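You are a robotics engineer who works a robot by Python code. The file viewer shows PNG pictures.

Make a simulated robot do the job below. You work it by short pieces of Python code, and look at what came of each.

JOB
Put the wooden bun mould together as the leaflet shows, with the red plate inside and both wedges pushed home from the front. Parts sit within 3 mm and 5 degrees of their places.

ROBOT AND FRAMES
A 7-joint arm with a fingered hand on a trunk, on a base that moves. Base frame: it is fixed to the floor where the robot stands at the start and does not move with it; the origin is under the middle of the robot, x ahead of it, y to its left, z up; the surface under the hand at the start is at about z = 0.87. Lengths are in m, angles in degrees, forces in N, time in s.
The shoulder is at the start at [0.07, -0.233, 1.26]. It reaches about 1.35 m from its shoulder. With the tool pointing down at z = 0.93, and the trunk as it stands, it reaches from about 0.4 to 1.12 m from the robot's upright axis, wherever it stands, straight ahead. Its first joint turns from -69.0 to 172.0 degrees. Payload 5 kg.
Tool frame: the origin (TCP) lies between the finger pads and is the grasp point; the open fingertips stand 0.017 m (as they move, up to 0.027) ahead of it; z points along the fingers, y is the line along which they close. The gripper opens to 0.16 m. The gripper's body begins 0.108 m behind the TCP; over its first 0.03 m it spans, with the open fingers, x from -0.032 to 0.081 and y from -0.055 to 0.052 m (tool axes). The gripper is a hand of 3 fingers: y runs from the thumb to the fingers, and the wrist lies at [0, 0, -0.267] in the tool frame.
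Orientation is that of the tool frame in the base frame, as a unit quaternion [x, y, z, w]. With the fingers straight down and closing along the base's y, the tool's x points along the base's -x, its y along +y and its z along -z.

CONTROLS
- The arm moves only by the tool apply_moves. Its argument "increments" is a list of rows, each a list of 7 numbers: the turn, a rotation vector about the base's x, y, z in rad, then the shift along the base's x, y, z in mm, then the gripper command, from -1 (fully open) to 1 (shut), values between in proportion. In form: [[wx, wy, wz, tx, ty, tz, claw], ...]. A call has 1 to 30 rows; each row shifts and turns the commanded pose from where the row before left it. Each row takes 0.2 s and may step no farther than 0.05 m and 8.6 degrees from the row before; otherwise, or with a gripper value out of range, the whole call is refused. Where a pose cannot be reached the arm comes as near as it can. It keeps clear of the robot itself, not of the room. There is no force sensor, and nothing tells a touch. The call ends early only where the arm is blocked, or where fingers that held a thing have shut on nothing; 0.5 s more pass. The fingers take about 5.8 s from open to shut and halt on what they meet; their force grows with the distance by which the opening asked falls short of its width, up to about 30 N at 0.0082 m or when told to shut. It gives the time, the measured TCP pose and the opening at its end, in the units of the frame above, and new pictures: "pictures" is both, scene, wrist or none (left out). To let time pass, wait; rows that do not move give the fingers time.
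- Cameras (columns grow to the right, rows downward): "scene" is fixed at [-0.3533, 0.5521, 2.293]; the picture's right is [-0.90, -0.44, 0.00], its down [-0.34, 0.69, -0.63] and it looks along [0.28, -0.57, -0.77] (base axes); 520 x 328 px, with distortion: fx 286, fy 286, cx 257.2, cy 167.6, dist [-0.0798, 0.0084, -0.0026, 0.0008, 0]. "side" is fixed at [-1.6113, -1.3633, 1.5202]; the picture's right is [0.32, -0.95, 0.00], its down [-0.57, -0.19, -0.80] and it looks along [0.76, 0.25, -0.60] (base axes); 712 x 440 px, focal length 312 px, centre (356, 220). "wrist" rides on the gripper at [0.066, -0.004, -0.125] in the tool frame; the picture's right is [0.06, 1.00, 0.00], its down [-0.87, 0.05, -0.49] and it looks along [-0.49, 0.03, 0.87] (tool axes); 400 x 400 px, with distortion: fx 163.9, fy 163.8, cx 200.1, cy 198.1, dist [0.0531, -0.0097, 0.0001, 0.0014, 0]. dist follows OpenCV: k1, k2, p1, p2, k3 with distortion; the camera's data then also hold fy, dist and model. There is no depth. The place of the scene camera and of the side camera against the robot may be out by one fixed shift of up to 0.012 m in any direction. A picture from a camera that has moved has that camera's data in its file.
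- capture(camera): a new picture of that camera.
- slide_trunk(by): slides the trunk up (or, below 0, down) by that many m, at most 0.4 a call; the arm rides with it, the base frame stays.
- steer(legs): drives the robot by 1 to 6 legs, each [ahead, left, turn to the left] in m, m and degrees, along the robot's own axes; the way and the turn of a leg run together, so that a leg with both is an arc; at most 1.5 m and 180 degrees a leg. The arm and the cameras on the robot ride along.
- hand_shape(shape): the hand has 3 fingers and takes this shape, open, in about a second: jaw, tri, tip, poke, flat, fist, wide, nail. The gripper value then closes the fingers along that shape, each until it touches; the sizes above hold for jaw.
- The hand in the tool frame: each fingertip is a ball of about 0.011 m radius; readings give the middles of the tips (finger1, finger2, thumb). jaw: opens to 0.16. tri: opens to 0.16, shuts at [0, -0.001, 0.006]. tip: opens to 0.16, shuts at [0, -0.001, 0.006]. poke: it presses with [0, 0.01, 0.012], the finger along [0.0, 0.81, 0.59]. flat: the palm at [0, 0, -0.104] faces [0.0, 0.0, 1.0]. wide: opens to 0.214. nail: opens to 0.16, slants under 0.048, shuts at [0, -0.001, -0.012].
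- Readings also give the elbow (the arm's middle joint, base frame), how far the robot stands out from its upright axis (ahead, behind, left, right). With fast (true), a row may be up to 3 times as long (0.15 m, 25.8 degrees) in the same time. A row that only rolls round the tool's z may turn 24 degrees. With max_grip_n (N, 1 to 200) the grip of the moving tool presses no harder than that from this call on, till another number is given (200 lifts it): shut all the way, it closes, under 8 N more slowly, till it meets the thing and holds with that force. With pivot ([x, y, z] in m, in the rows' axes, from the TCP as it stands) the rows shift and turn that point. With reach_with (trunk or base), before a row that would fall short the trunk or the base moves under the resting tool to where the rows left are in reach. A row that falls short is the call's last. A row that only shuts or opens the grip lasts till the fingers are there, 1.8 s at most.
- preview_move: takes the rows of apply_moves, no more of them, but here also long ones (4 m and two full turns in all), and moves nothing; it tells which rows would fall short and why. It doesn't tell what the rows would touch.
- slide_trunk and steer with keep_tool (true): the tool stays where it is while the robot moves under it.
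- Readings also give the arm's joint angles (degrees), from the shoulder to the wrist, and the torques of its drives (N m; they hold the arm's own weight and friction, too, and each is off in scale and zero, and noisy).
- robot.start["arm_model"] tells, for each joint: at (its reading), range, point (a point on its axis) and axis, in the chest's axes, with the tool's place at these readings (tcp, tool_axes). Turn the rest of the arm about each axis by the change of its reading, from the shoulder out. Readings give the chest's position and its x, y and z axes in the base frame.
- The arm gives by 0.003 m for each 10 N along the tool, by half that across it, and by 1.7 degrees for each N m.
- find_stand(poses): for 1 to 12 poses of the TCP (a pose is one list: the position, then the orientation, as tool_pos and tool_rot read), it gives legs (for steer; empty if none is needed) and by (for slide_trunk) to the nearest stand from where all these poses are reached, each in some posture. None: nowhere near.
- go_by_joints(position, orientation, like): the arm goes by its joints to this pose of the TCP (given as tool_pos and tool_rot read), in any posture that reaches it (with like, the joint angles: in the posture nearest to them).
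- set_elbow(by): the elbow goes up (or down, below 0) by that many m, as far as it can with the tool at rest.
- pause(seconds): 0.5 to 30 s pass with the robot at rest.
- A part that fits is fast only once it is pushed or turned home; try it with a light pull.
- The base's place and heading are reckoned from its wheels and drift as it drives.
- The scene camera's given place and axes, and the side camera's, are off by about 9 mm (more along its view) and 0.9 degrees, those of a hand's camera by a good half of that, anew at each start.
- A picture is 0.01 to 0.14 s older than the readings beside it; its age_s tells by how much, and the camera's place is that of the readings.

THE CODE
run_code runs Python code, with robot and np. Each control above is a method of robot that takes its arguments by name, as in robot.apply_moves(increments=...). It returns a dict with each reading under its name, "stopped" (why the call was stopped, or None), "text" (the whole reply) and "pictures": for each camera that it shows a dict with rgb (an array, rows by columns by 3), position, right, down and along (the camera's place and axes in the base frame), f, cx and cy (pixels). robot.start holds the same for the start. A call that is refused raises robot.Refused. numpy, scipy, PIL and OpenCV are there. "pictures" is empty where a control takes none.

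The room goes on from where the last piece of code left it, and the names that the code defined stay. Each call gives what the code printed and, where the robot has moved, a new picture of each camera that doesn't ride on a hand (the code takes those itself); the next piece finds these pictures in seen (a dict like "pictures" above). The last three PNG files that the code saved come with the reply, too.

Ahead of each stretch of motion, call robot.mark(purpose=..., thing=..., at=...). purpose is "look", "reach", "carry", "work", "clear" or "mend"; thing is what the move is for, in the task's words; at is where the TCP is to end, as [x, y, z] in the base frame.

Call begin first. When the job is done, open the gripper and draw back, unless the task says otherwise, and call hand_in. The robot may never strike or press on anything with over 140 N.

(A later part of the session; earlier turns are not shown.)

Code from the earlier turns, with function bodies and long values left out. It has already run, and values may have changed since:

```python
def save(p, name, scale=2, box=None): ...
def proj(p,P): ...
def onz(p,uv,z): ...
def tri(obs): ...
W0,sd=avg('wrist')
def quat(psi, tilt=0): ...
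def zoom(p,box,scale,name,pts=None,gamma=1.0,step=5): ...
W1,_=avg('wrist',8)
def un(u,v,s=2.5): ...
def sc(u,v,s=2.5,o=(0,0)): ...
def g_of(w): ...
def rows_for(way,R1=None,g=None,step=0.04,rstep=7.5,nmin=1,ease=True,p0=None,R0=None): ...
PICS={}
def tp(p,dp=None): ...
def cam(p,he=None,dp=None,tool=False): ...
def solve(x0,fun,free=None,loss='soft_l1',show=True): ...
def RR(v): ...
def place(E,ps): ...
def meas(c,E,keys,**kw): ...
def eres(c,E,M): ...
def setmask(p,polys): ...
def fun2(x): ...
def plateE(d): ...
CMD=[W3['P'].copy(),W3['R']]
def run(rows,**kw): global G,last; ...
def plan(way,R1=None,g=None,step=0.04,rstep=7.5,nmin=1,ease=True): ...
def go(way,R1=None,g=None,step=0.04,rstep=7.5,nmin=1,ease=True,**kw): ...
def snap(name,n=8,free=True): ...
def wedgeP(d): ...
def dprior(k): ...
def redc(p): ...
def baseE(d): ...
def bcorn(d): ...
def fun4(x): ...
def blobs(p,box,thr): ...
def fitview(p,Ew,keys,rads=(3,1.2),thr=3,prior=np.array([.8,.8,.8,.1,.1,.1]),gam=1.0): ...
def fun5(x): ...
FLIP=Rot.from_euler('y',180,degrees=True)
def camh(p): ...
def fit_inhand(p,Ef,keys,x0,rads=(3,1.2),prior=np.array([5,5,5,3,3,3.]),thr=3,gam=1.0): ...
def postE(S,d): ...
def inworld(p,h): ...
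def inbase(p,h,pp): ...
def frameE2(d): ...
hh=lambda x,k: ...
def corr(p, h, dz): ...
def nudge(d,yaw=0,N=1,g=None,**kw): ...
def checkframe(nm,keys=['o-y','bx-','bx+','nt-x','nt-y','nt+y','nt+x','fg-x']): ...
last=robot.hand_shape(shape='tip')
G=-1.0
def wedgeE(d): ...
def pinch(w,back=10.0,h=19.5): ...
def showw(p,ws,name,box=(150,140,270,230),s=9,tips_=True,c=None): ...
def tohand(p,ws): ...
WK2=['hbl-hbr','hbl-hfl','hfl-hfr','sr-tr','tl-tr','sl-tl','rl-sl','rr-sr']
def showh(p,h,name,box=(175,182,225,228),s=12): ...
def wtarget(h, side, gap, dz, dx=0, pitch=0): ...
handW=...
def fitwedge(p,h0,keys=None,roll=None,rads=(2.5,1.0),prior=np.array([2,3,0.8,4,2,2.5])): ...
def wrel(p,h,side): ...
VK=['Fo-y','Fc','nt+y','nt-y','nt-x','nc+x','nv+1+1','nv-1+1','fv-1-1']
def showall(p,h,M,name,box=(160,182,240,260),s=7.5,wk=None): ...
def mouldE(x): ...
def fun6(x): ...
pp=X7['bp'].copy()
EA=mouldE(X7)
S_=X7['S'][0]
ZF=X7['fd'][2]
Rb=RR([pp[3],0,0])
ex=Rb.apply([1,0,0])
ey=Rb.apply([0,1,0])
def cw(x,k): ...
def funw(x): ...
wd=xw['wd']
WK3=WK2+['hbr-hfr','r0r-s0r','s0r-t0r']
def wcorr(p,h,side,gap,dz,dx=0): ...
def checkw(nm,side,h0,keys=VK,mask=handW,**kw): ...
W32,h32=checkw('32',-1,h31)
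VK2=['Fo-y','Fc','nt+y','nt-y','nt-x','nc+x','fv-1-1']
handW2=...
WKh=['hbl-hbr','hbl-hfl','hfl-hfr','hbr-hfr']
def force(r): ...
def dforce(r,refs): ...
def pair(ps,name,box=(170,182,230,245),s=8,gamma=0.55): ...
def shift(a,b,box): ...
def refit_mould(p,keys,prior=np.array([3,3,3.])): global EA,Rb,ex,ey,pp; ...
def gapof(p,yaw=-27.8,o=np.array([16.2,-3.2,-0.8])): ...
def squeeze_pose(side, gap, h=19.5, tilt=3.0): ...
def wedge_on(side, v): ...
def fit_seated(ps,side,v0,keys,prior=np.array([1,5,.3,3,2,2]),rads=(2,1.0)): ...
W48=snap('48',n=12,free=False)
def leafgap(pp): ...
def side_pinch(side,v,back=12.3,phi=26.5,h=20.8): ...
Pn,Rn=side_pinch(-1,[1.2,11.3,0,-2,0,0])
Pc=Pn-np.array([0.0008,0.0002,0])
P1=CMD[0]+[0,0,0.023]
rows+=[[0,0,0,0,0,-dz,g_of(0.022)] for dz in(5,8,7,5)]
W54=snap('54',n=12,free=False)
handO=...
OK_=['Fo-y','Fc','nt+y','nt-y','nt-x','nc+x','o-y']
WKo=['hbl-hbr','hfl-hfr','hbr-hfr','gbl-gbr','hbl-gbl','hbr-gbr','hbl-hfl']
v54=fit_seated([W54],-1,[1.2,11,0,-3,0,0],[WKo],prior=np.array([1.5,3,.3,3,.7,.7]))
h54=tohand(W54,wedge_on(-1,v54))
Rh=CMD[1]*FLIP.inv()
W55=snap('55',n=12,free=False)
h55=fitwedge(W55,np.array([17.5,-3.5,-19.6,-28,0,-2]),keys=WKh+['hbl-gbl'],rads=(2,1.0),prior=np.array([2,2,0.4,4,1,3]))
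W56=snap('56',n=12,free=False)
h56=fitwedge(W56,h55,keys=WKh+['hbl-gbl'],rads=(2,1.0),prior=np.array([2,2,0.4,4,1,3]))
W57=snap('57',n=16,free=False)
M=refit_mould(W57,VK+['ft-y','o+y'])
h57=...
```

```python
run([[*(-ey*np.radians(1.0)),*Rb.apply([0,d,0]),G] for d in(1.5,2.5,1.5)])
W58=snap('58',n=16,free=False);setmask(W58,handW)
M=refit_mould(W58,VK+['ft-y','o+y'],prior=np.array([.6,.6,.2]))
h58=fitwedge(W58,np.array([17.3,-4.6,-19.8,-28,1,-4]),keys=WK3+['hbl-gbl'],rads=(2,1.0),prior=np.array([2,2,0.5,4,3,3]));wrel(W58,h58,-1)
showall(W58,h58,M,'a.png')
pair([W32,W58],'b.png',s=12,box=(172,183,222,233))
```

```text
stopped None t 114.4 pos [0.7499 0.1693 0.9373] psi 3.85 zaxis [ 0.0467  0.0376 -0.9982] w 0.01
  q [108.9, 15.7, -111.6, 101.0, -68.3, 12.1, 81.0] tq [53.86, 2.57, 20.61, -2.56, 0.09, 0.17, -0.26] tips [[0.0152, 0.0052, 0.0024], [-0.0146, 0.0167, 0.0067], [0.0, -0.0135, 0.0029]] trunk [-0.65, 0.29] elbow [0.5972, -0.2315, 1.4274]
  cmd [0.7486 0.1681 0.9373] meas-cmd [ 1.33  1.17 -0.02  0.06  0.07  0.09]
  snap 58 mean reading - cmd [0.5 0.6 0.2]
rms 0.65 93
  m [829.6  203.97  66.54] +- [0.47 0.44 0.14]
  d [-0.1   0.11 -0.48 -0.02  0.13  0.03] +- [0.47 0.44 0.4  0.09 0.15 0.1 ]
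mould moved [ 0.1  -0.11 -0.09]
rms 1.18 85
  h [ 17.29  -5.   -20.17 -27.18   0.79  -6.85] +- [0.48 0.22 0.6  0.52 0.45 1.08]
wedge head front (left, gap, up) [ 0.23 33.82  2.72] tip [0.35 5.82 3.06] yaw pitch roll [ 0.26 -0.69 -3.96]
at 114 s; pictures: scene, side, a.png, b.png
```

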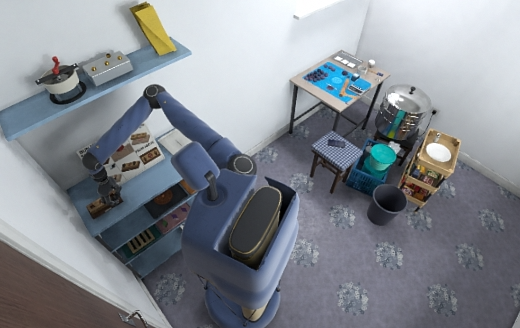

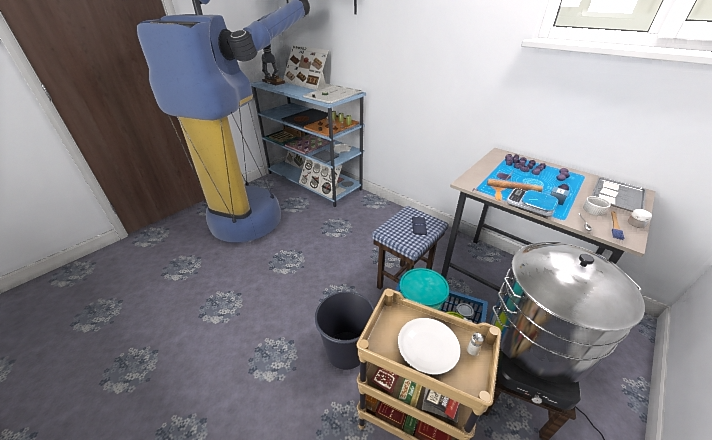

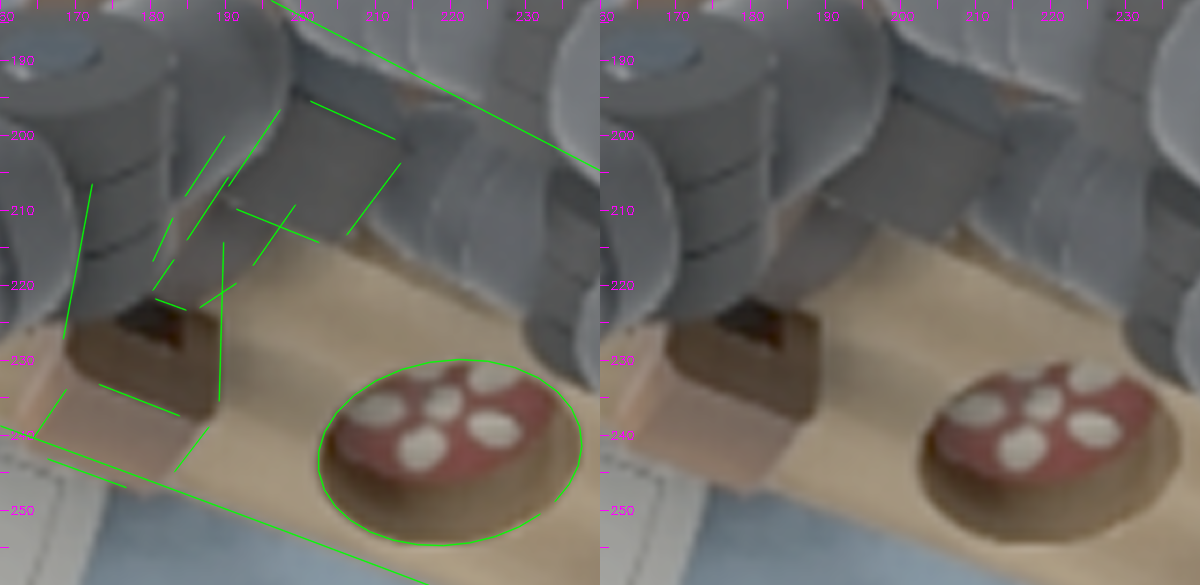

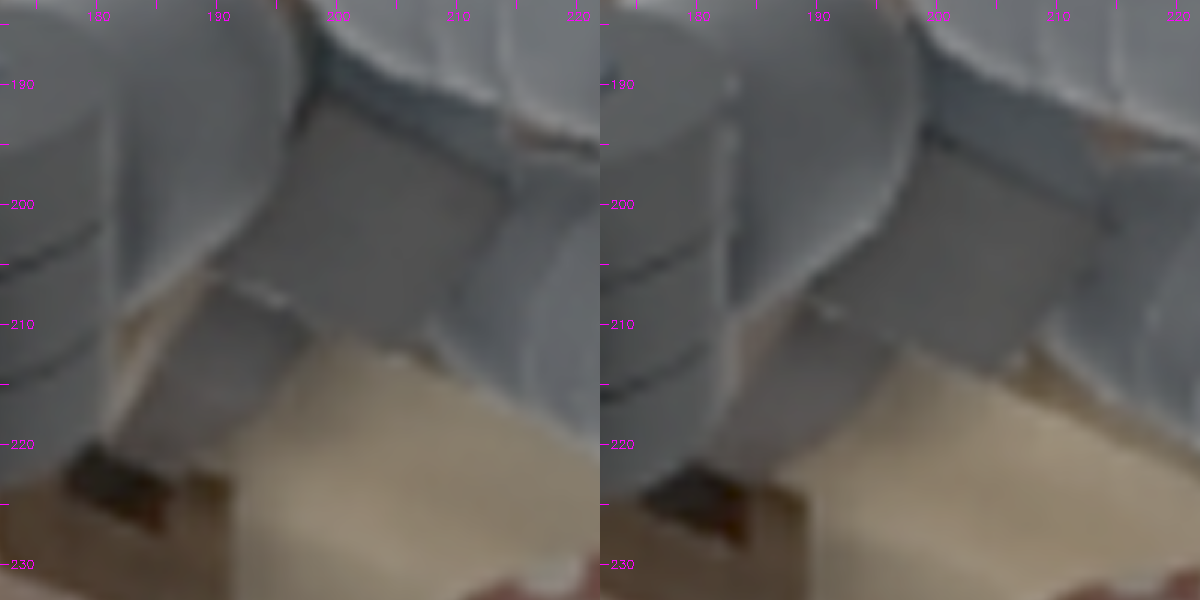

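```python
def fitpts(p,pts,h0,prior=np.array([2,2,0.5,4,3,2.]),keys=['hbl-hbr','hbl-hfl','hfl-hfr','sl-tl','rl-sl']):
    c=camh(p);c.pop('mask',None);x={'h':np.array(h0,float)};M={}
    for it in range(2):
        x=solve(x,lambda x:np.r_[(x['h']-h0)/prior,((proj(c,[place(wedgeP(wd),x['h'])[k] for k in pts])-np.array(list(pts.values())))/0.35).ravel(),eres(c,place(wedgeE(wd),x['h']),M)/0.5],show=it==1)
        M=meas(c,place(wedgeE(wd),x['h']),keys,rad=1.0,thr=1.0)
    return x['h']
h32b=fitpts(W32,dict(hbr=(198.3,191.3),hbl=(214.5,198.8),hfl=(204.3,212.8),hfr=(189.1,205.7),tl=(186.2,222.4),tr=(180.75,220.3),sl=(193.3,217.3)),h32)
h58=fitpts(W58,dict(hbr=(199.1,194.5),hbl=(214.75,201.8),hfl=(204.3,214.75),hfr=(189.2,207.8),tl=(184.7,223.2),sl=(192,218.4)),np.array([17.3,-4.6,-20.3,-30,0.7,-6.4]))
wrel(W58,h58,-1)
def wtarget(h,side,gap,dz,dx=0,pitch=0,roll=0):
    Rw=RR([pp[3]-90,pitch,roll]);Pw=pp[:3]+Rb.apply([side*S_+dx,8+gap,ZF+dz])
    Rh=Rw*RR(h[3:]).inv();return (Pw-Rh.apply(h[:3]))/1000,Rh*FLIP
def wcorr(p,h,side,gap,dz,dx=0,pitch=0,roll=0):
    Pn,Rn=wtarget(h,side,gap,dz,dx,pitch,roll);P,R=tp(p);return CMD[0]+Pn-P,Rn*R.inv()*CMD[1]
Pa,Ra=wcorr(W58,h58,-1,27,1.3,0.2,-0.7,-1.5);Pb,_=wcorr(W58,h58,-1,19,0.9,0.2,-0.7,-1.5)
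print((Pa-CMD[0])*1000,(Ra*CMD[1].inv()).as_rotvec(degrees=True))
robot.mark(purpose='work',thing='first wedge',at=list(wtarget(h58,-1,0,0)[0]))
run(plan([Pa],Ra,nmin=3,ease=False)+[[0,0,0,*((Pb-Pa)*1000*f),G] for f in(.4,.4,.2)])
W59=snap('59',n=12,free=False);setmask(W59,handW)
M=fitview(W59,EA,VK2+['o-y'],rads=(2,1.0),thr=1.5,prior=np.array([1,1,.6,.12,.12,.2]))
h59=fitwedge(W59,h58,keys=['hbl-hbr','hbl-hfl','hfl-hfr','rl-sl'],rads=(1.3,1.0),prior=np.array([1,1,0.3,2,.4,1]));wrel(W59,h59,-1)
showall(W59,h59,M,'a.png');print('force',dforce(last,[W57['r'],W58['r']]))
```

```text
rms 0.9 54
  h [ 15.76  -3.97 -20.6  -25.87   0.    -2.09] +- [0.47 0.29 0.59 0.52 0.56 1.18]
rms 0.82 51
  h [ 17.17  -4.83 -20.35 -28.8    0.25  -5.66] +- [0.41 0.32 0.48 0.55 0.63 1.24]
wedge head front (left, gap, up) [ 0.34 33.99  2.54] tip [-0.34  6.01  3.1 ] yaw pitch roll [-1.39 -1.15 -2.73]
[ 6.26844597 -3.81225797 -1.21020631] [ 1.30160986 -0.0919038   1.41014725]
stopped None t 115.8 pos [0.7623 0.1623 0.9358] psi 4.97 zaxis [ 0.0454  0.06   -0.9972] w 0.009
  q [108.5, 16.8, -111.7, 99.9, -67.2, 12.2, 77.9] tq [53.47, 2.97, 20.85, -1.07, 0.08, 0.23, -0.35] tips [[0.0152, 0.0052, 0.0024], [-0.0146, 0.0167, 0.0067], [-0.0002, -0.0149, 0.004]] trunk [-0.65, 0.29] elbow [0.5939, -0.2407, 1.4173]
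  cmd [0.7622 0.1611 0.9357] meas-cmd [ 0.12  1.17  0.09 -0.01  0.19 -0.14]
  snap 59 mean reading - cmd [0.75 0.74 0.11]
rms 0.49 86
  d [-0.35  0.61 -0.51 -0.01  0.01 -0.06] +- [0.44 0.18 0.46 0.11 0.1  0.12]
rms 1.12 31
  h [ 17.96  -4.95 -20.44 -28.54   0.53  -5.24] +- [0.33 0.27 0.31 0.82 0.51 1.03]
wedge head front (left, gap, up) [ 0.98 18.45  0.75] tip [ 0.97 -9.55  1.  ] yaw pitch roll [-0.01 -0.53 -1.07]
force [-0.3  0.8  0.8]
at 116 s; pictures: scene, side, a.png
```

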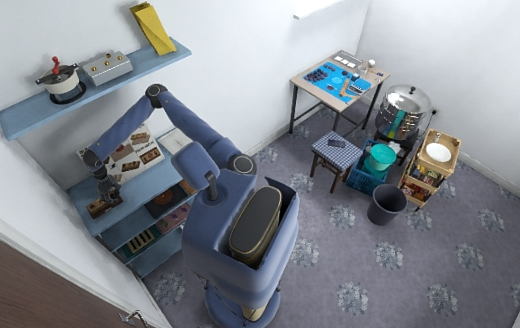

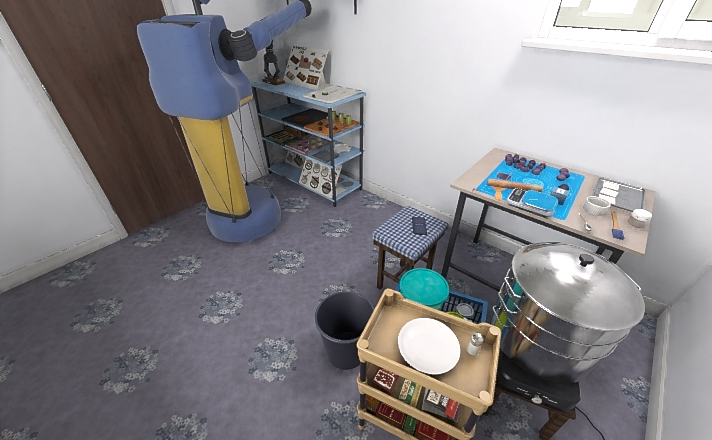

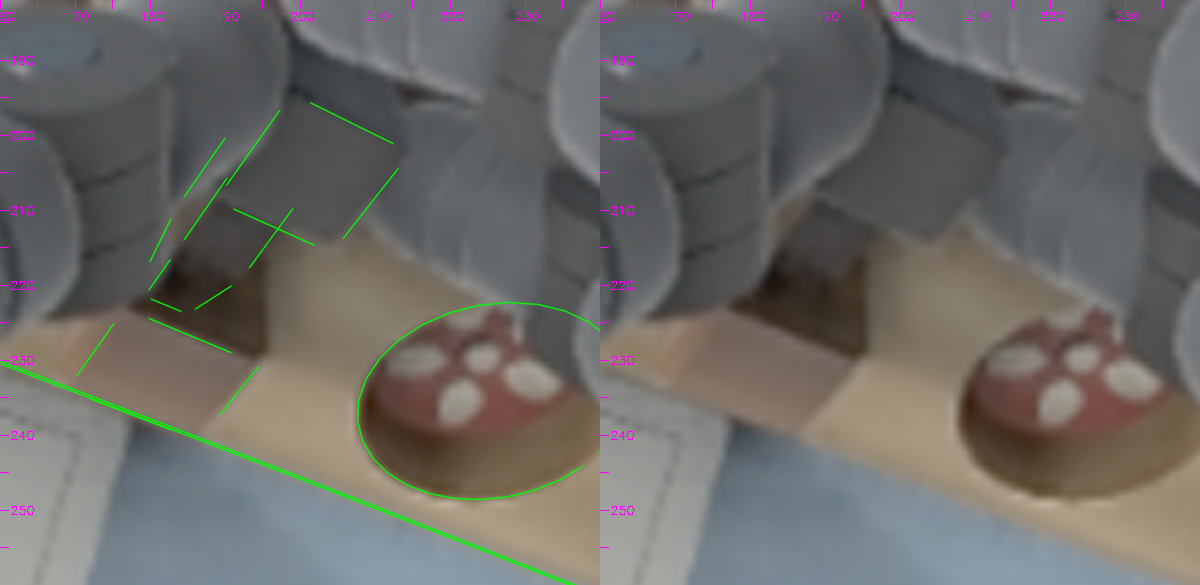

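```python
run([[0,0,0,*Rb.apply(d),G] for d in([-0.6,-1.5,0.15],[0,-3,0],[0,-3,0],[0,-2.5,0],[0,-1.5,0])])
def chk(nm,side,h0,refs,keys=VK2+['o-y'],wk=['hbl-hbr','hbl-hfl','hfl-hfr']):
    p=snap(nm,n=12,free=False);setmask(p,handW2)
    M=fitview(p,EA,keys,rads=(2,1.0),thr=1.5,prior=np.array([1.5,1.5,.6,.12,.12,.4]))
    h=fitwedge(p,h0,keys=wk,rads=(1.3,1.0),prior=np.array([1,1,0.3,2,.4,1]));wrel(p,h,side)
    showall(p,h,M,'a.png',wk=wk);print('force',dforce(last,refs));return p,h
W60,h60=chk('60',-1,h59,[W57['r'],W58['r'],W59['r']])
```

```text
stopped None t 117.1 pos [0.7732 0.1564 0.9355] psi 5.08 zaxis [ 0.0453  0.0601 -0.9972] w 0.009
  q [108.8, 16.8, -112.7, 98.7, -66.6, 12.9, 76.7] tq [55.05, 2.31, 21.01, -3.32, 0.39, -0.08, -0.46] tips [[0.0152, 0.0052, 0.0024], [-0.0146, 0.0167, 0.0067], [-0.0002, -0.0149, 0.004]] trunk [-0.65, 0.29] elbow [0.5928, -0.2419, 1.4216]
  cmd [0.7725 0.156  0.9359] meas-cmd [ 0.71  0.4  -0.36 -0.01  0.18 -0.02]
  snap 60 mean reading - cmd [ 0.55  1.37 -0.15]
rms 0.82 69
  d [-0.4  -0.52 -0.33 -0.09 -0.01  0.15] +- [0.57 0.25 0.59 0.15 0.11 0.17]
rms 0.61 27
  h [ 17.57  -5.34 -20.53 -31.07   0.67  -5.15] +- [0.34 0.33 0.31 1.39 0.42 0.96]
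wedge head front (left, gap, up) [-0.64  7.13  0.67] tip [ -1.76 -20.85   0.77] yaw pitch roll [-2.28 -0.21 -0.99]
force [ 1.  -0.7  1.6]
at 117 s; pictures: scene, side, a.png
```

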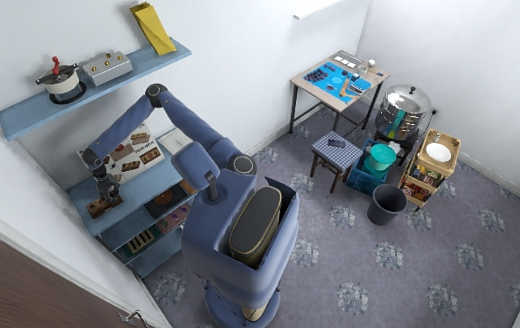

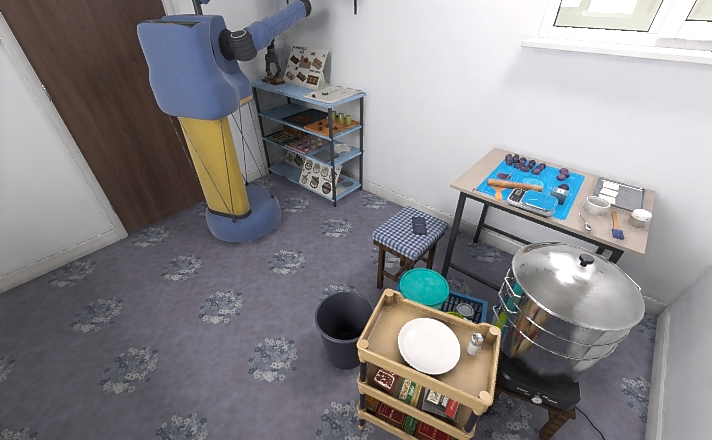

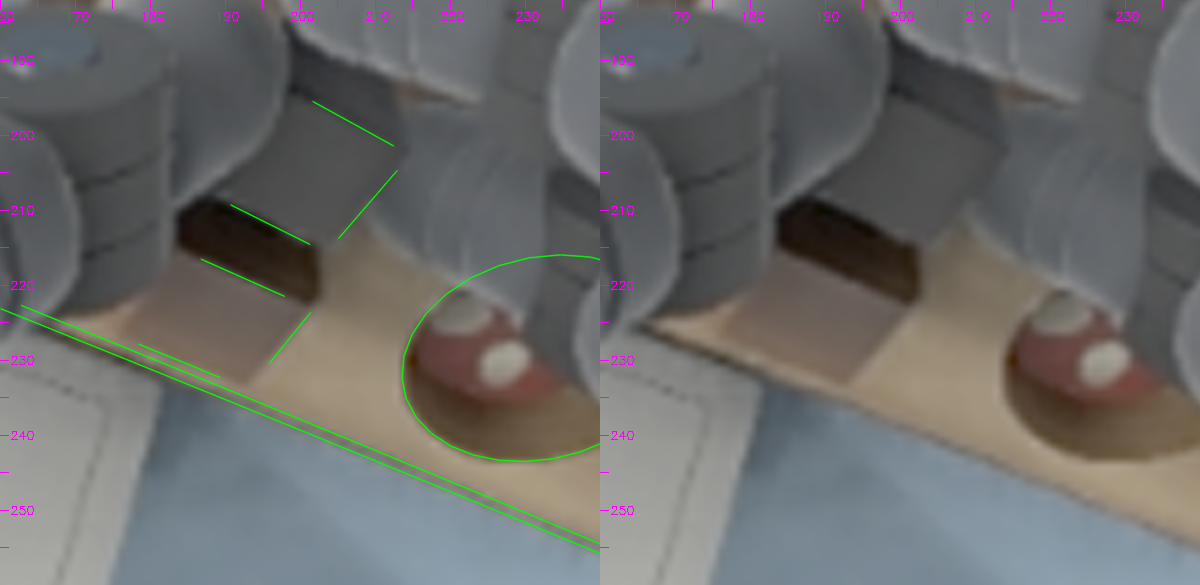

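```python
run([[0,0,np.radians(y_),*Rb.apply(d),G] for y_,d in((0.6,[0.4,-1.5,-0.3]),(0.3,[0,-2.5,-0.2]),(0,[0,-1.9,0]))])
W61=snap('61',n=12,free=False);refs=[W57['r'],W58['r'],W59['r'],W60['r']];print('force',dforce(last,refs))
kw=dict(yaw=-28.5,o=np.array([18.3,-4,-0.8]))
i1=gapof(W60,**kw);i2=gapof(W61,**kw)
nudge([0,-2.6,0],N=3)
W62=snap('62',n=12,free=False);print('force',dforce(last,refs))
save(np.vstack([i1,i2,gapof(W62,**kw)]),'a.png',1)
```

```text
stopped None t 118.2 pos [0.7784 0.1543 0.9352] psi 5.87 zaxis [ 0.0488  0.0626 -0.9968] w 0.0089
  q [108.8, 17.0, -112.9, 98.2, -66.3, 12.9, 75.2] tq [54.42, 2.58, 19.89, -2.59, 0.29, 0.06, -0.34] tips [[0.0158, 0.0042, 0.0024], [-0.0151, 0.0175, 0.0061], [-0.0002, -0.0149, 0.004]] trunk [-0.65, 0.29] elbow [0.5927, -0.2454, 1.4232]
  cmd [0.7781 0.154  0.9354] meas-cmd [ 0.34  0.28 -0.16  0.09 -0.06 -0.13]
  snap 61 mean reading - cmd [ 0.8   0.41 -0.24]
force [ 0.3 -0.2 -0. ]
back edge -17.10 front edge 0.00 post edge 8.90 band 8.90 min 2.9
back edge -17.05 front edge -0.05 post edge 3.15 band 3.20 min 0.8
stopped None t 119.0 pos [0.7798 0.1537 0.9363] psi 5.87 zaxis [ 0.0488  0.0626 -0.9968] w 0.0089
  q [108.8, 17.1, -112.9, 98.0, -66.4, 13.0, 75.0] tq [55.39, 3.22, 20.16, -4.09, 0.31, -0.42, -0.34] tips [[0.0158, 0.0042, 0.0024], [-0.0151, 0.0175, 0.0061], [-0.0002, -0.0149, 0.004]] trunk [-0.65, 0.29] elbow [0.591, -0.2428, 1.4231]
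  cmd [0.7804 0.153  0.9354] meas-cmd [-0.64  0.72  0.94  0.09 -0.06 -0.13]
  snap 62 mean reading - cmd [-0.09 -0.01  0.18]
force [ 0.8 -2.   0.7]
back edge -17.20 front edge -0.35 post edge 1.45 band 1.80 min 6.5
at 119 s; pictures: scene, side, a.png
```

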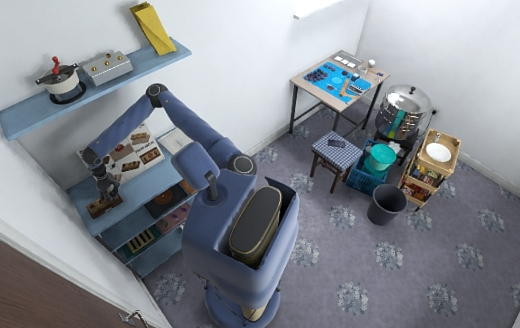

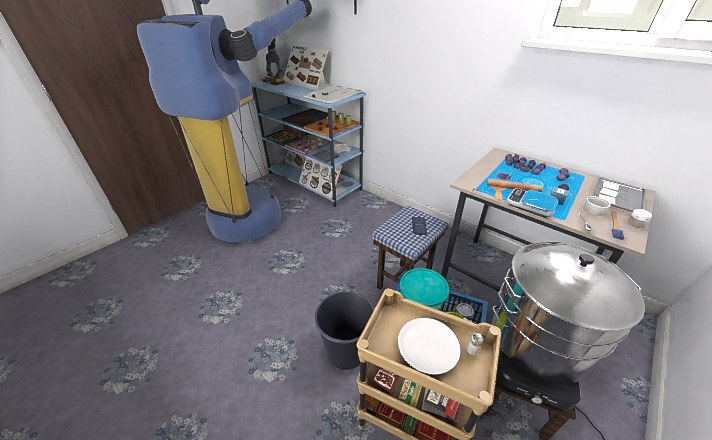

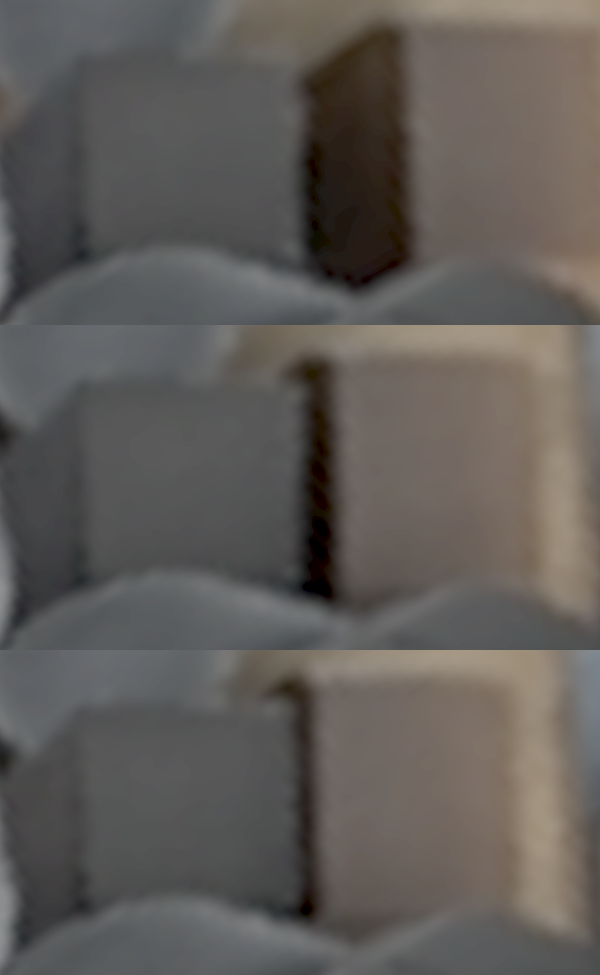

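```python
robot.mark(purpose='clear',thing='first wedge',at=list(CMD[0]+ey*0.02+[0,0,0.035]))
run([[0,0,0,0,0,0,g_of(0.02)]])
W63=snap('63',n=12,free=False);i3=gapof(W63,**kw)
# second wedge from the first pictures
xa={'w':np.array([522,-317.5,873.,-136.5])}
useA={'0':['hbl-hbr','hbl-hfl','hbr-hfr','tl-tr','sl-tl','rr-sr','sr-tr','gbl-gbr'],'1':['hbl-hbr','hbl-hfl','hbr-hfr','tl-tr','sl-tl','rl-sl','gbl-gbr']}
OA={'0':dict(tr=(129,31.8),tl=(126.4,35.6),hfl=(135.6,52.8),hbr=(149.3,54.3),hbl=(143.6,62.3)),'1':dict(tl=un(866,929),hbr=un(804,853))}
xa=solve(xa,lambda x:np.concatenate([((proj(cam(PICS[i]),[place(wedgeP(wd),x['w'])[k] for k in o])-np.array(list(o.values())))/(0.5 if i=='0' else 2)).ravel() for i,o in OA.items()]+[[(x['w'][2]-872.6)/0.5]]))
wA=xa['w']
def pinchT(w,back=12.3,phi=26.5,h=20.8):
    psi=w[3]+phi;mid=w[:3]+RR([w[3],0,0]).apply([-back,0,0])
    return (mid-RR([psi,0,0]).apply([7.8,0.3,0])+[0,0,h])/1000,psi
TA,psiA=pinchT(wA);print(TA,psiA)
if last['width']>0.017 and last['fingertips'][0][1]>0.016:
    run([[0,0,0,*Rb.apply(d),G] for d in([0,1.5,3],[0,3,9],[0,6,12],[-3,9,10])])
    W64=snap('64',n=12,free=False);setmask(W64,handO)
    M=refit_mould(W64,OK_+['ft-y','fv-1-1','fv-1+1'])
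    save(np.rot90(zoom(cam(W64),(140,160,260,250),9,None,gamma=0.6),2),'a.png',1)
    print(robot.preview_move(increments=[[float(v) for v in r_] for r_ in plan([[0.62,-0.05,0.975],[0.545,-0.26,0.96],TA+[0,0,0.03],TA],quat(psiA),g_of(0.026))])['text'])
```

```text
stopped None t 120.3 pos [0.7803 0.1536 0.9365] psi 5.87 zaxis [ 0.0506  0.0647 -0.9966] w 0.0185
  q [108.8, 17.1, -112.9, 98.0, -66.4, 12.9, 75.0] tq [54.05, 2.19, 20.12, -2.83, 0.12, 0.34, -0.39] tips [[0.0154, 0.009, 0.003], [-0.0152, 0.0204, 0.0065], [0.0, -0.022, 0.0038]] trunk [-0.65, 0.29] elbow [0.593, -0.2477, 1.4201]
  cmd [0.7804 0.153  0.9354] meas-cmd [-0.14  0.62  1.14  0.21 -0.17 -0.13]
  snap 63 mean reading - cmd [ 0.46 -0.01  0.44]
back edge -18.30 front edge -1.35 post edge 0.60 band 1.95 min 4.0
rms 1.43 15
  w [ 523.02 -314.88  872.6  -135.04] +- [0.34 0.44 0.5  0.96]
[ 0.53392176 -0.29869812  0.89339599] -108.543670336914
at 120 s; pictures: scene, side
```

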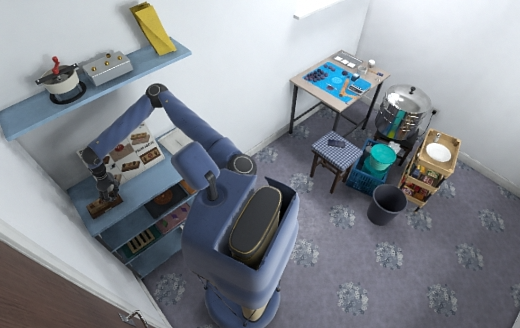

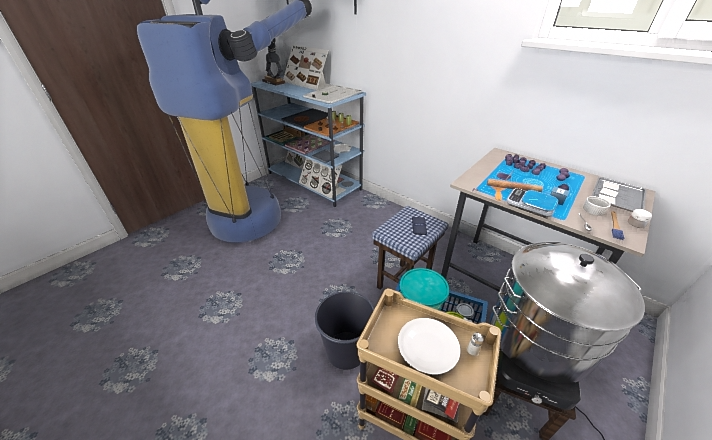

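```python
pair([W62,W63],'a.png',box=(165,165,235,240),s=8)
```

```text
at 120 s; pictures: a.png
```

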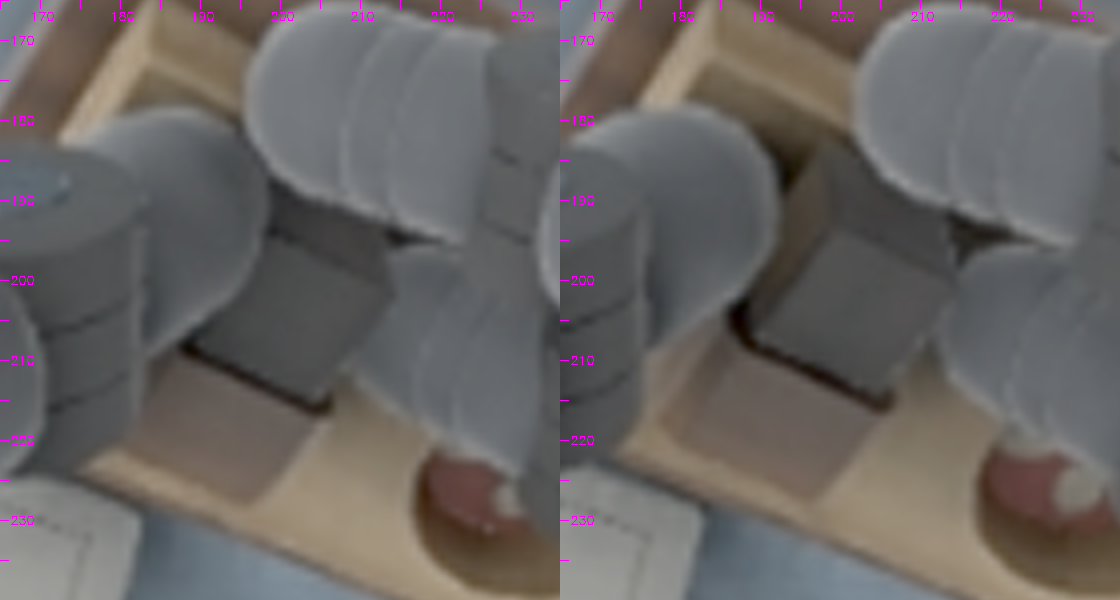

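```python
run([[0,0,0,*Rb.apply(d),g_of(0.026)] for d in([0,1,1],[0,1.5,4],[0,3,9],[0,6,12],[-3,9,9])])
W64=snap('64',n=12,free=False);setmask(W64,handO)
M=refit_mould(W64,OK_+['ft-y','fv-1-1','fv-1+1'])
save(np.rot90(zoom(cam(W64),(140,160,260,250),9,None,gamma=0.6),2),'a.png',1)
def pv(rows): return robot.preview_move(increments=[[float(v) for v in r_] for r_ in rows])['text']
print(pv(plan([[0.62,-0.05,0.975],[0.545,-0.26,0.96],TA+[0,0,0.03],TA],quat(psiA),g_of(0.026))))
for dp_ in(0,-4,-8):
    print(dp_,pv(plan([[0.62,-0.05,0.975],[0.548,-0.26,0.955],TA+[0,0,0.028]],quat(psiA+dp_),g_of(0.026))+[[0,0,0,0,0,-28,G]]))
```

```text
stopped None t 121.7 pos [0.7605 0.1582 0.9704] psi 5.87 zaxis [ 0.0506  0.0647 -0.9966] w 0.0257
  q [110.8, 17.6, -110.7, 100.7, -68.3, 14.1, 77.2] tq [52.54, 1.76, 19.17, -2.63, 0.25, 0.04, -0.45] tips [[0.0144, 0.0241, 0.0063], [-0.015, 0.0229, 0.0072], [0.0001, -0.0254, 0.0043]] trunk [-0.65, 0.29] elbow [0.5873, -0.2505, 1.4425]
  cmd [0.7604 0.1584 0.9704] meas-cmd [ 0.06 -0.19  0.04  0.21 -0.17 -0.13]
  snap 64 mean reading - cmd [ 0.79 -0.35  0.38]
rms 0.57 78
  m [829.96 202.83  66.7 ] +- [0.88 0.65 0.18]
  d [-0.01  0.04 -0.76 -0.03  0.05  0.  ] +- [0.59 0.59 0.82 0.1  0.1  0.1 ]
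mould moved [ 0.36 -1.15  0.17]
every row is in reach
fingertips at the last pose, as now bent (base frame): [[0.562, -0.291, 0.888], [0.551, -0.319, 0.887], [0.511, -0.29, 0.889]]
0 every row is in reach
fingertips at the last pose, as now bent (base frame): [[0.561, -0.291, 0.887], [0.551, -0.319, 0.887], [0.51, -0.29, 0.889]]
-4 every row is in reach
fingertips at the last pose, as now bent (base frame): [[0.562, -0.293, 0.887], [0.55, -0.32, 0.887], [0.511, -0.288, 0.889]]
-8 would fall short: row 17, 18 (row 17: joint 5, 7 at its end (1 is at the shoulder); short by 0.006 m and 2.0 degrees; another posture of the arm reaches the last pose; with reach_with the robot looks for a place from which the rows are in reach)
fingertips at the last pose, as now bent (base frame): [[0.562, -0.295, 0.887], [0.548, -0.321, 0.886], [0.512, -0.287, 0.888]]
at 122 s; pictures: scene, side, a.png
```

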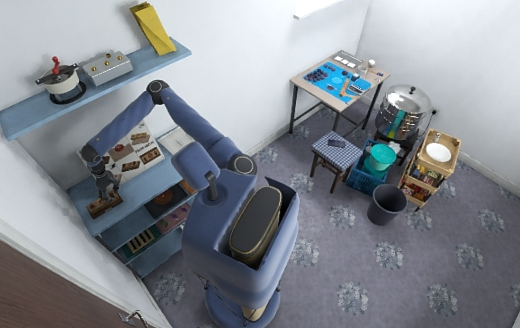

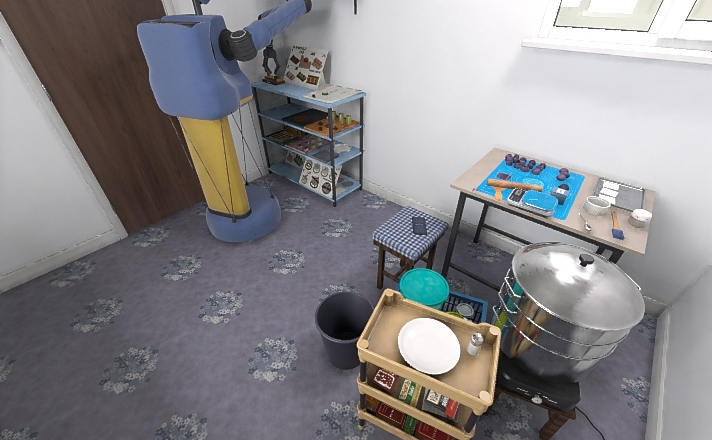

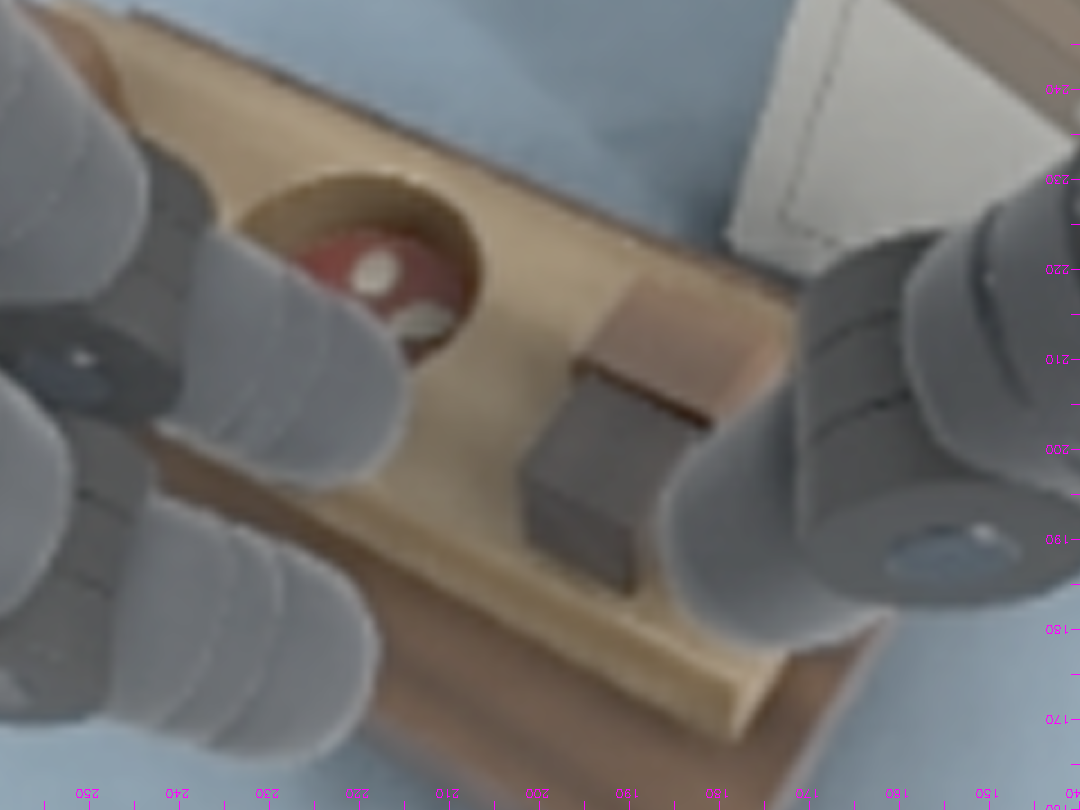

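```python
robot.mark(purpose='reach',thing='second wedge',at=list(TA))
go([[0.635,-0.04,0.972],[0.548,-0.26,0.95],TA+[0,0,0.026]],quat(psiA+1),g_of(0.031),step=0.036)
W65=snap('65',n=12,free=False)
showw(W65,wA,'a.png');save(np.rot90(W65['rgb'],2),'b.png',2)
```

```text
stopped None t 125.6 pos [ 0.5349 -0.2975  0.92  ] psi -107.66 zaxis [-0.0012  0.0016 -1.    ] w 0.0293
  q [123.5, 68.4, -127.4, 131.7, -78.0, 4.8, 167.5] tq [28.91, -16.33, 17.13, -1.01, 0.03, 0.02, -0.36] tips [[0.0144, 0.0251, 0.0058], [-0.015, 0.0257, 0.007], [0.0005, -0.0266, 0.0054]] trunk [-0.65, 0.29] elbow [0.2807, -0.6226, 1.3719]
  cmd [ 0.5339 -0.2987  0.9194] meas-cmd [ 0.98  1.2   0.6   0.09  0.07 -0.12]
  snap 65 mean reading - cmd [1.5  1.45 1.02]
at 126 s; pictures: scene, side, a.png, b.png
```

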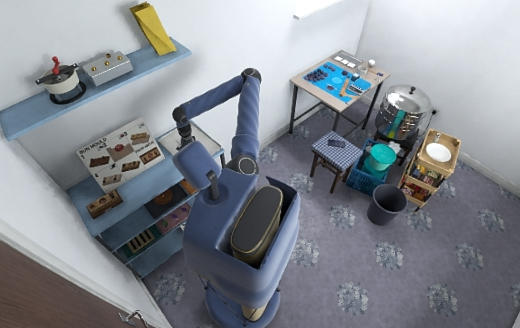

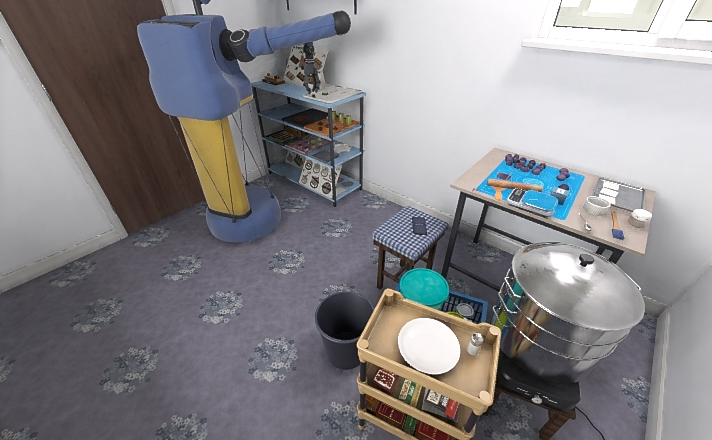

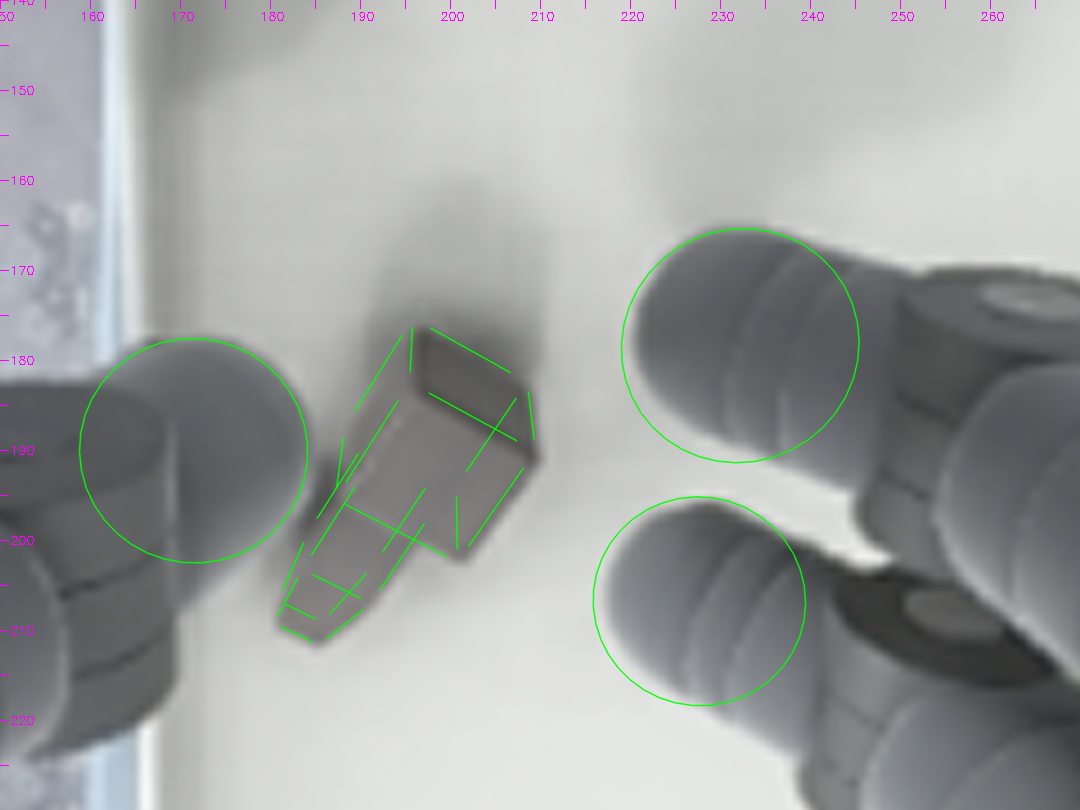

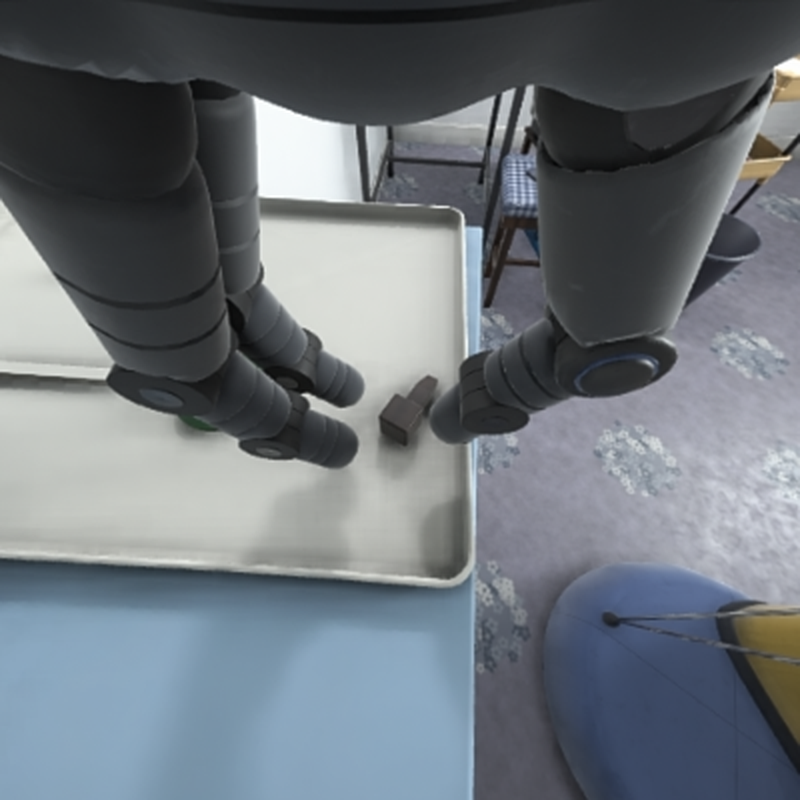

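```python
WKa=['hbl-gbl','hbl-hfl','hfL','hbl-hbr','hbr-gbr','s0r-t0r','tl-tr','sl-tl','rl-sl']
h65=fit_inhand(W65,wedgeE(wd),WKa,tohand(W65,wA),rads=(1.5,1.0),prior=np.array([2,2,0.5,3,.1,.1]),thr=2)
c=camh(W65)
for v in(145,160,172,226):
    row=W65['rgb'][v,158:176].astype(float).mean(1);print(v,row.round(0))
for uv in[(165.2,160),(165.2,172),(166.3,226)]:
    print(onz(c,uv,h65[2]/1000+0.014)*1000)
# rim height from the first pictures: tray's near left corner
print(tri([(cam(W0),sc(470,130)),(cam(W1),un(697,882)),(cam(W65),un(466,579,2))]))
print(h65[:3]+RR(h65[3:]).apply([-12.3,0,0]))
```

```text
rms 0.82 65
  h [ 21.84  -5.93 -47.87 -28.28   0.08   0.12] +- [0.32 0.11 0.46 0.39 0.12 0.1 ]
145 [138. 137. 132. 135. 204. 204. 170. 134. 112.  99.  94.  87.  90.  93.  95. 101. 108. 114.]
160 [145. 143. 137. 155. 212. 206. 215. 170. 137. 112. 112. 111. 121. 126. 137. 149. 154. 155.]
172 [128. 152. 144. 174. 197. 159. 197. 186. 142. 111. 104. 105. 115. 122. 130. 142. 146. 148.]
226 [140. 140. 178. 196. 169. 167. 164. 170. 240. 199. 148. 139. 145. 149. 154. 168. 177. 180.]
[-18.47514199 -36.45260644 -33.86540762]
[ -6.08531692 -37.02908898 -33.86540762]
[ 63.913682   -38.70196454 -33.86540762]
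(array([ 0.51933964, -0.22918163,  0.8764899 ]), [array([0.5, 0.8]), array([-0.2, -0.2]), array([-0.6,  1.2])])
[ 11.00773235  -0.10211569 -47.84806618]
at 126 s; pictures: none, as the robot has not moved
```

```python
Rh=CMD[1]*FLIP.inv()
g19=g_of(0.019)
run([[0,0,np.radians(y_),*Rh.apply(d),g_] for y_,d,g_ in((-.5,[1.5,0,-2],g_of(0.023)),(-.5,[1.5,0,-3],g19),(0,[0,0,-4],g19),(0,[0,0,-6],g19),(0,[0,0,-6],g19),(0,[0,0,-4],g19),(0,[0,0,-2.2],g19))])
W66=snap('66',n=12,free=False);f=dforce(last,[W65['r']]);print('force',f)
h66=fit_inhand(W66,wedgeE(wd),WKa,np.array([18.8,-5.6,-20.7,-27.3,0,0]),rads=(1.5,1.0),prior=np.array([2,2,0.5,3,.1,.1]),thr=2)
showh(W66,h66,'a.png',box=(172,178,225,230),s=11)
if abs(f[2])<5 and np.abs(h66[:2]-[18.8,-5.6]).max()<2:
    run([[0,0,0,0,0,0,g_of(0.004)]],max_grip_n=15)
    robot.mark(purpose='carry',thing='second wedge',at=list(wtarget(h66,1,38,4)[0]))
    run([[0,0,np.radians(y_),*d,G] for y_,d in((0,[0,0,4]),(0,[0,0,10]),(1,[1,1,12]),(3,[4,5,12]),(3,[4,8,6]))])
    W67=snap('67',n=16,free=False)
    h67=fit_inhand(W67,wedgeE(wd),WK2,h66+[0,0.5,0,-1,0,-4],rads=(2,1.0),prior=np.array([2,3,0.5,5,3,3]),thr=1.5)
    showh(W67,h67,'b.png')
```

```text
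stopped None t 127.3 pos [ 0.5341 -0.3014  0.8928] psi -108.39 zaxis [-0.0023  0.0032 -1.    ] w 0.0187
  q [120.4, 68.8, -127.9, 131.1, -76.3, 1.9, 167.4] tq [27.58, -16.01, 17.8, 1.49, 0.21, 0.15, -0.47] tips [[0.0154, 0.0198, 0.0059], [-0.0145, 0.0193, 0.006], [-0.0008, -0.0204, 0.0049]] trunk [-0.65, 0.29] elbow [0.2797, -0.6235, 1.3576]
  cmd [ 0.533  -0.3016  0.8922] meas-cmd [1.08 0.16 0.6  0.19 0.13 0.15]
  snap 66 mean reading - cmd [0.61 1.21 0.27]
force [ 0.7  1.1 -0.7]
rms 0.85 62
  h [ 18.55  -5.17 -21.24 -26.71   0.04  -0.01] +- [0.41 0.09 0.6  0.31 0.11 0.1 ]
stopped None t 128.4 pos [ 0.5343 -0.3013  0.8924] psi -108.39 zaxis [-0.0012  0.0016 -1.    ] w 0.011
  q [120.4, 68.7, -127.9, 131.1, -76.3, 1.8, 167.5] tq [27.25, -16.47, 16.83, 3.21, -0.02, -0.17, -0.37] tips [[0.0147, 0.006, 0.0017], [-0.0146, 0.0166, 0.0059], [-0.0004, -0.0148, 0.0039]] trunk [-0.65, 0.29] elbow [0.2797, -0.6235, 1.3576]
  cmd [ 0.533  -0.3016  0.8922] meas-cmd [1.28 0.26 0.2  0.09 0.07 0.15]
stopped None t 129.9 pos [ 0.5429 -0.2854  0.9352] psi -101.61 zaxis [-0.0031 -0.0025 -1.    ] w 0.0075
  q [123.8, 66.6, -126.0, 131.7, -78.7, 6.5, 163.2] tq [29.41, -17.76, 18.46, 0.21, -0.06, 0.05, -0.44] tips [[0.0152, 0.0051, 0.0031], [-0.0148, 0.0176, 0.0068], [0.0001, -0.0136, 0.004]] trunk [-0.65, 0.29] elbow [0.2911, -0.617, 1.3854]
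  cmd [ 0.542  -0.2876  0.9362] meas-cmd [ 0.88  2.16 -1.   -0.14  0.18 -0.06]
  snap 67 mean reading - cmd [ 0.55  2.45 -0.26]
rms 0.86 61
  h [ 17.42  -4.27 -21.41 -29.51   0.98  -8.73] +- [0.43 0.33 0.52 0.65 0.42 1.78]
at 130 s; pictures: scene, side, a.png, b.png
```

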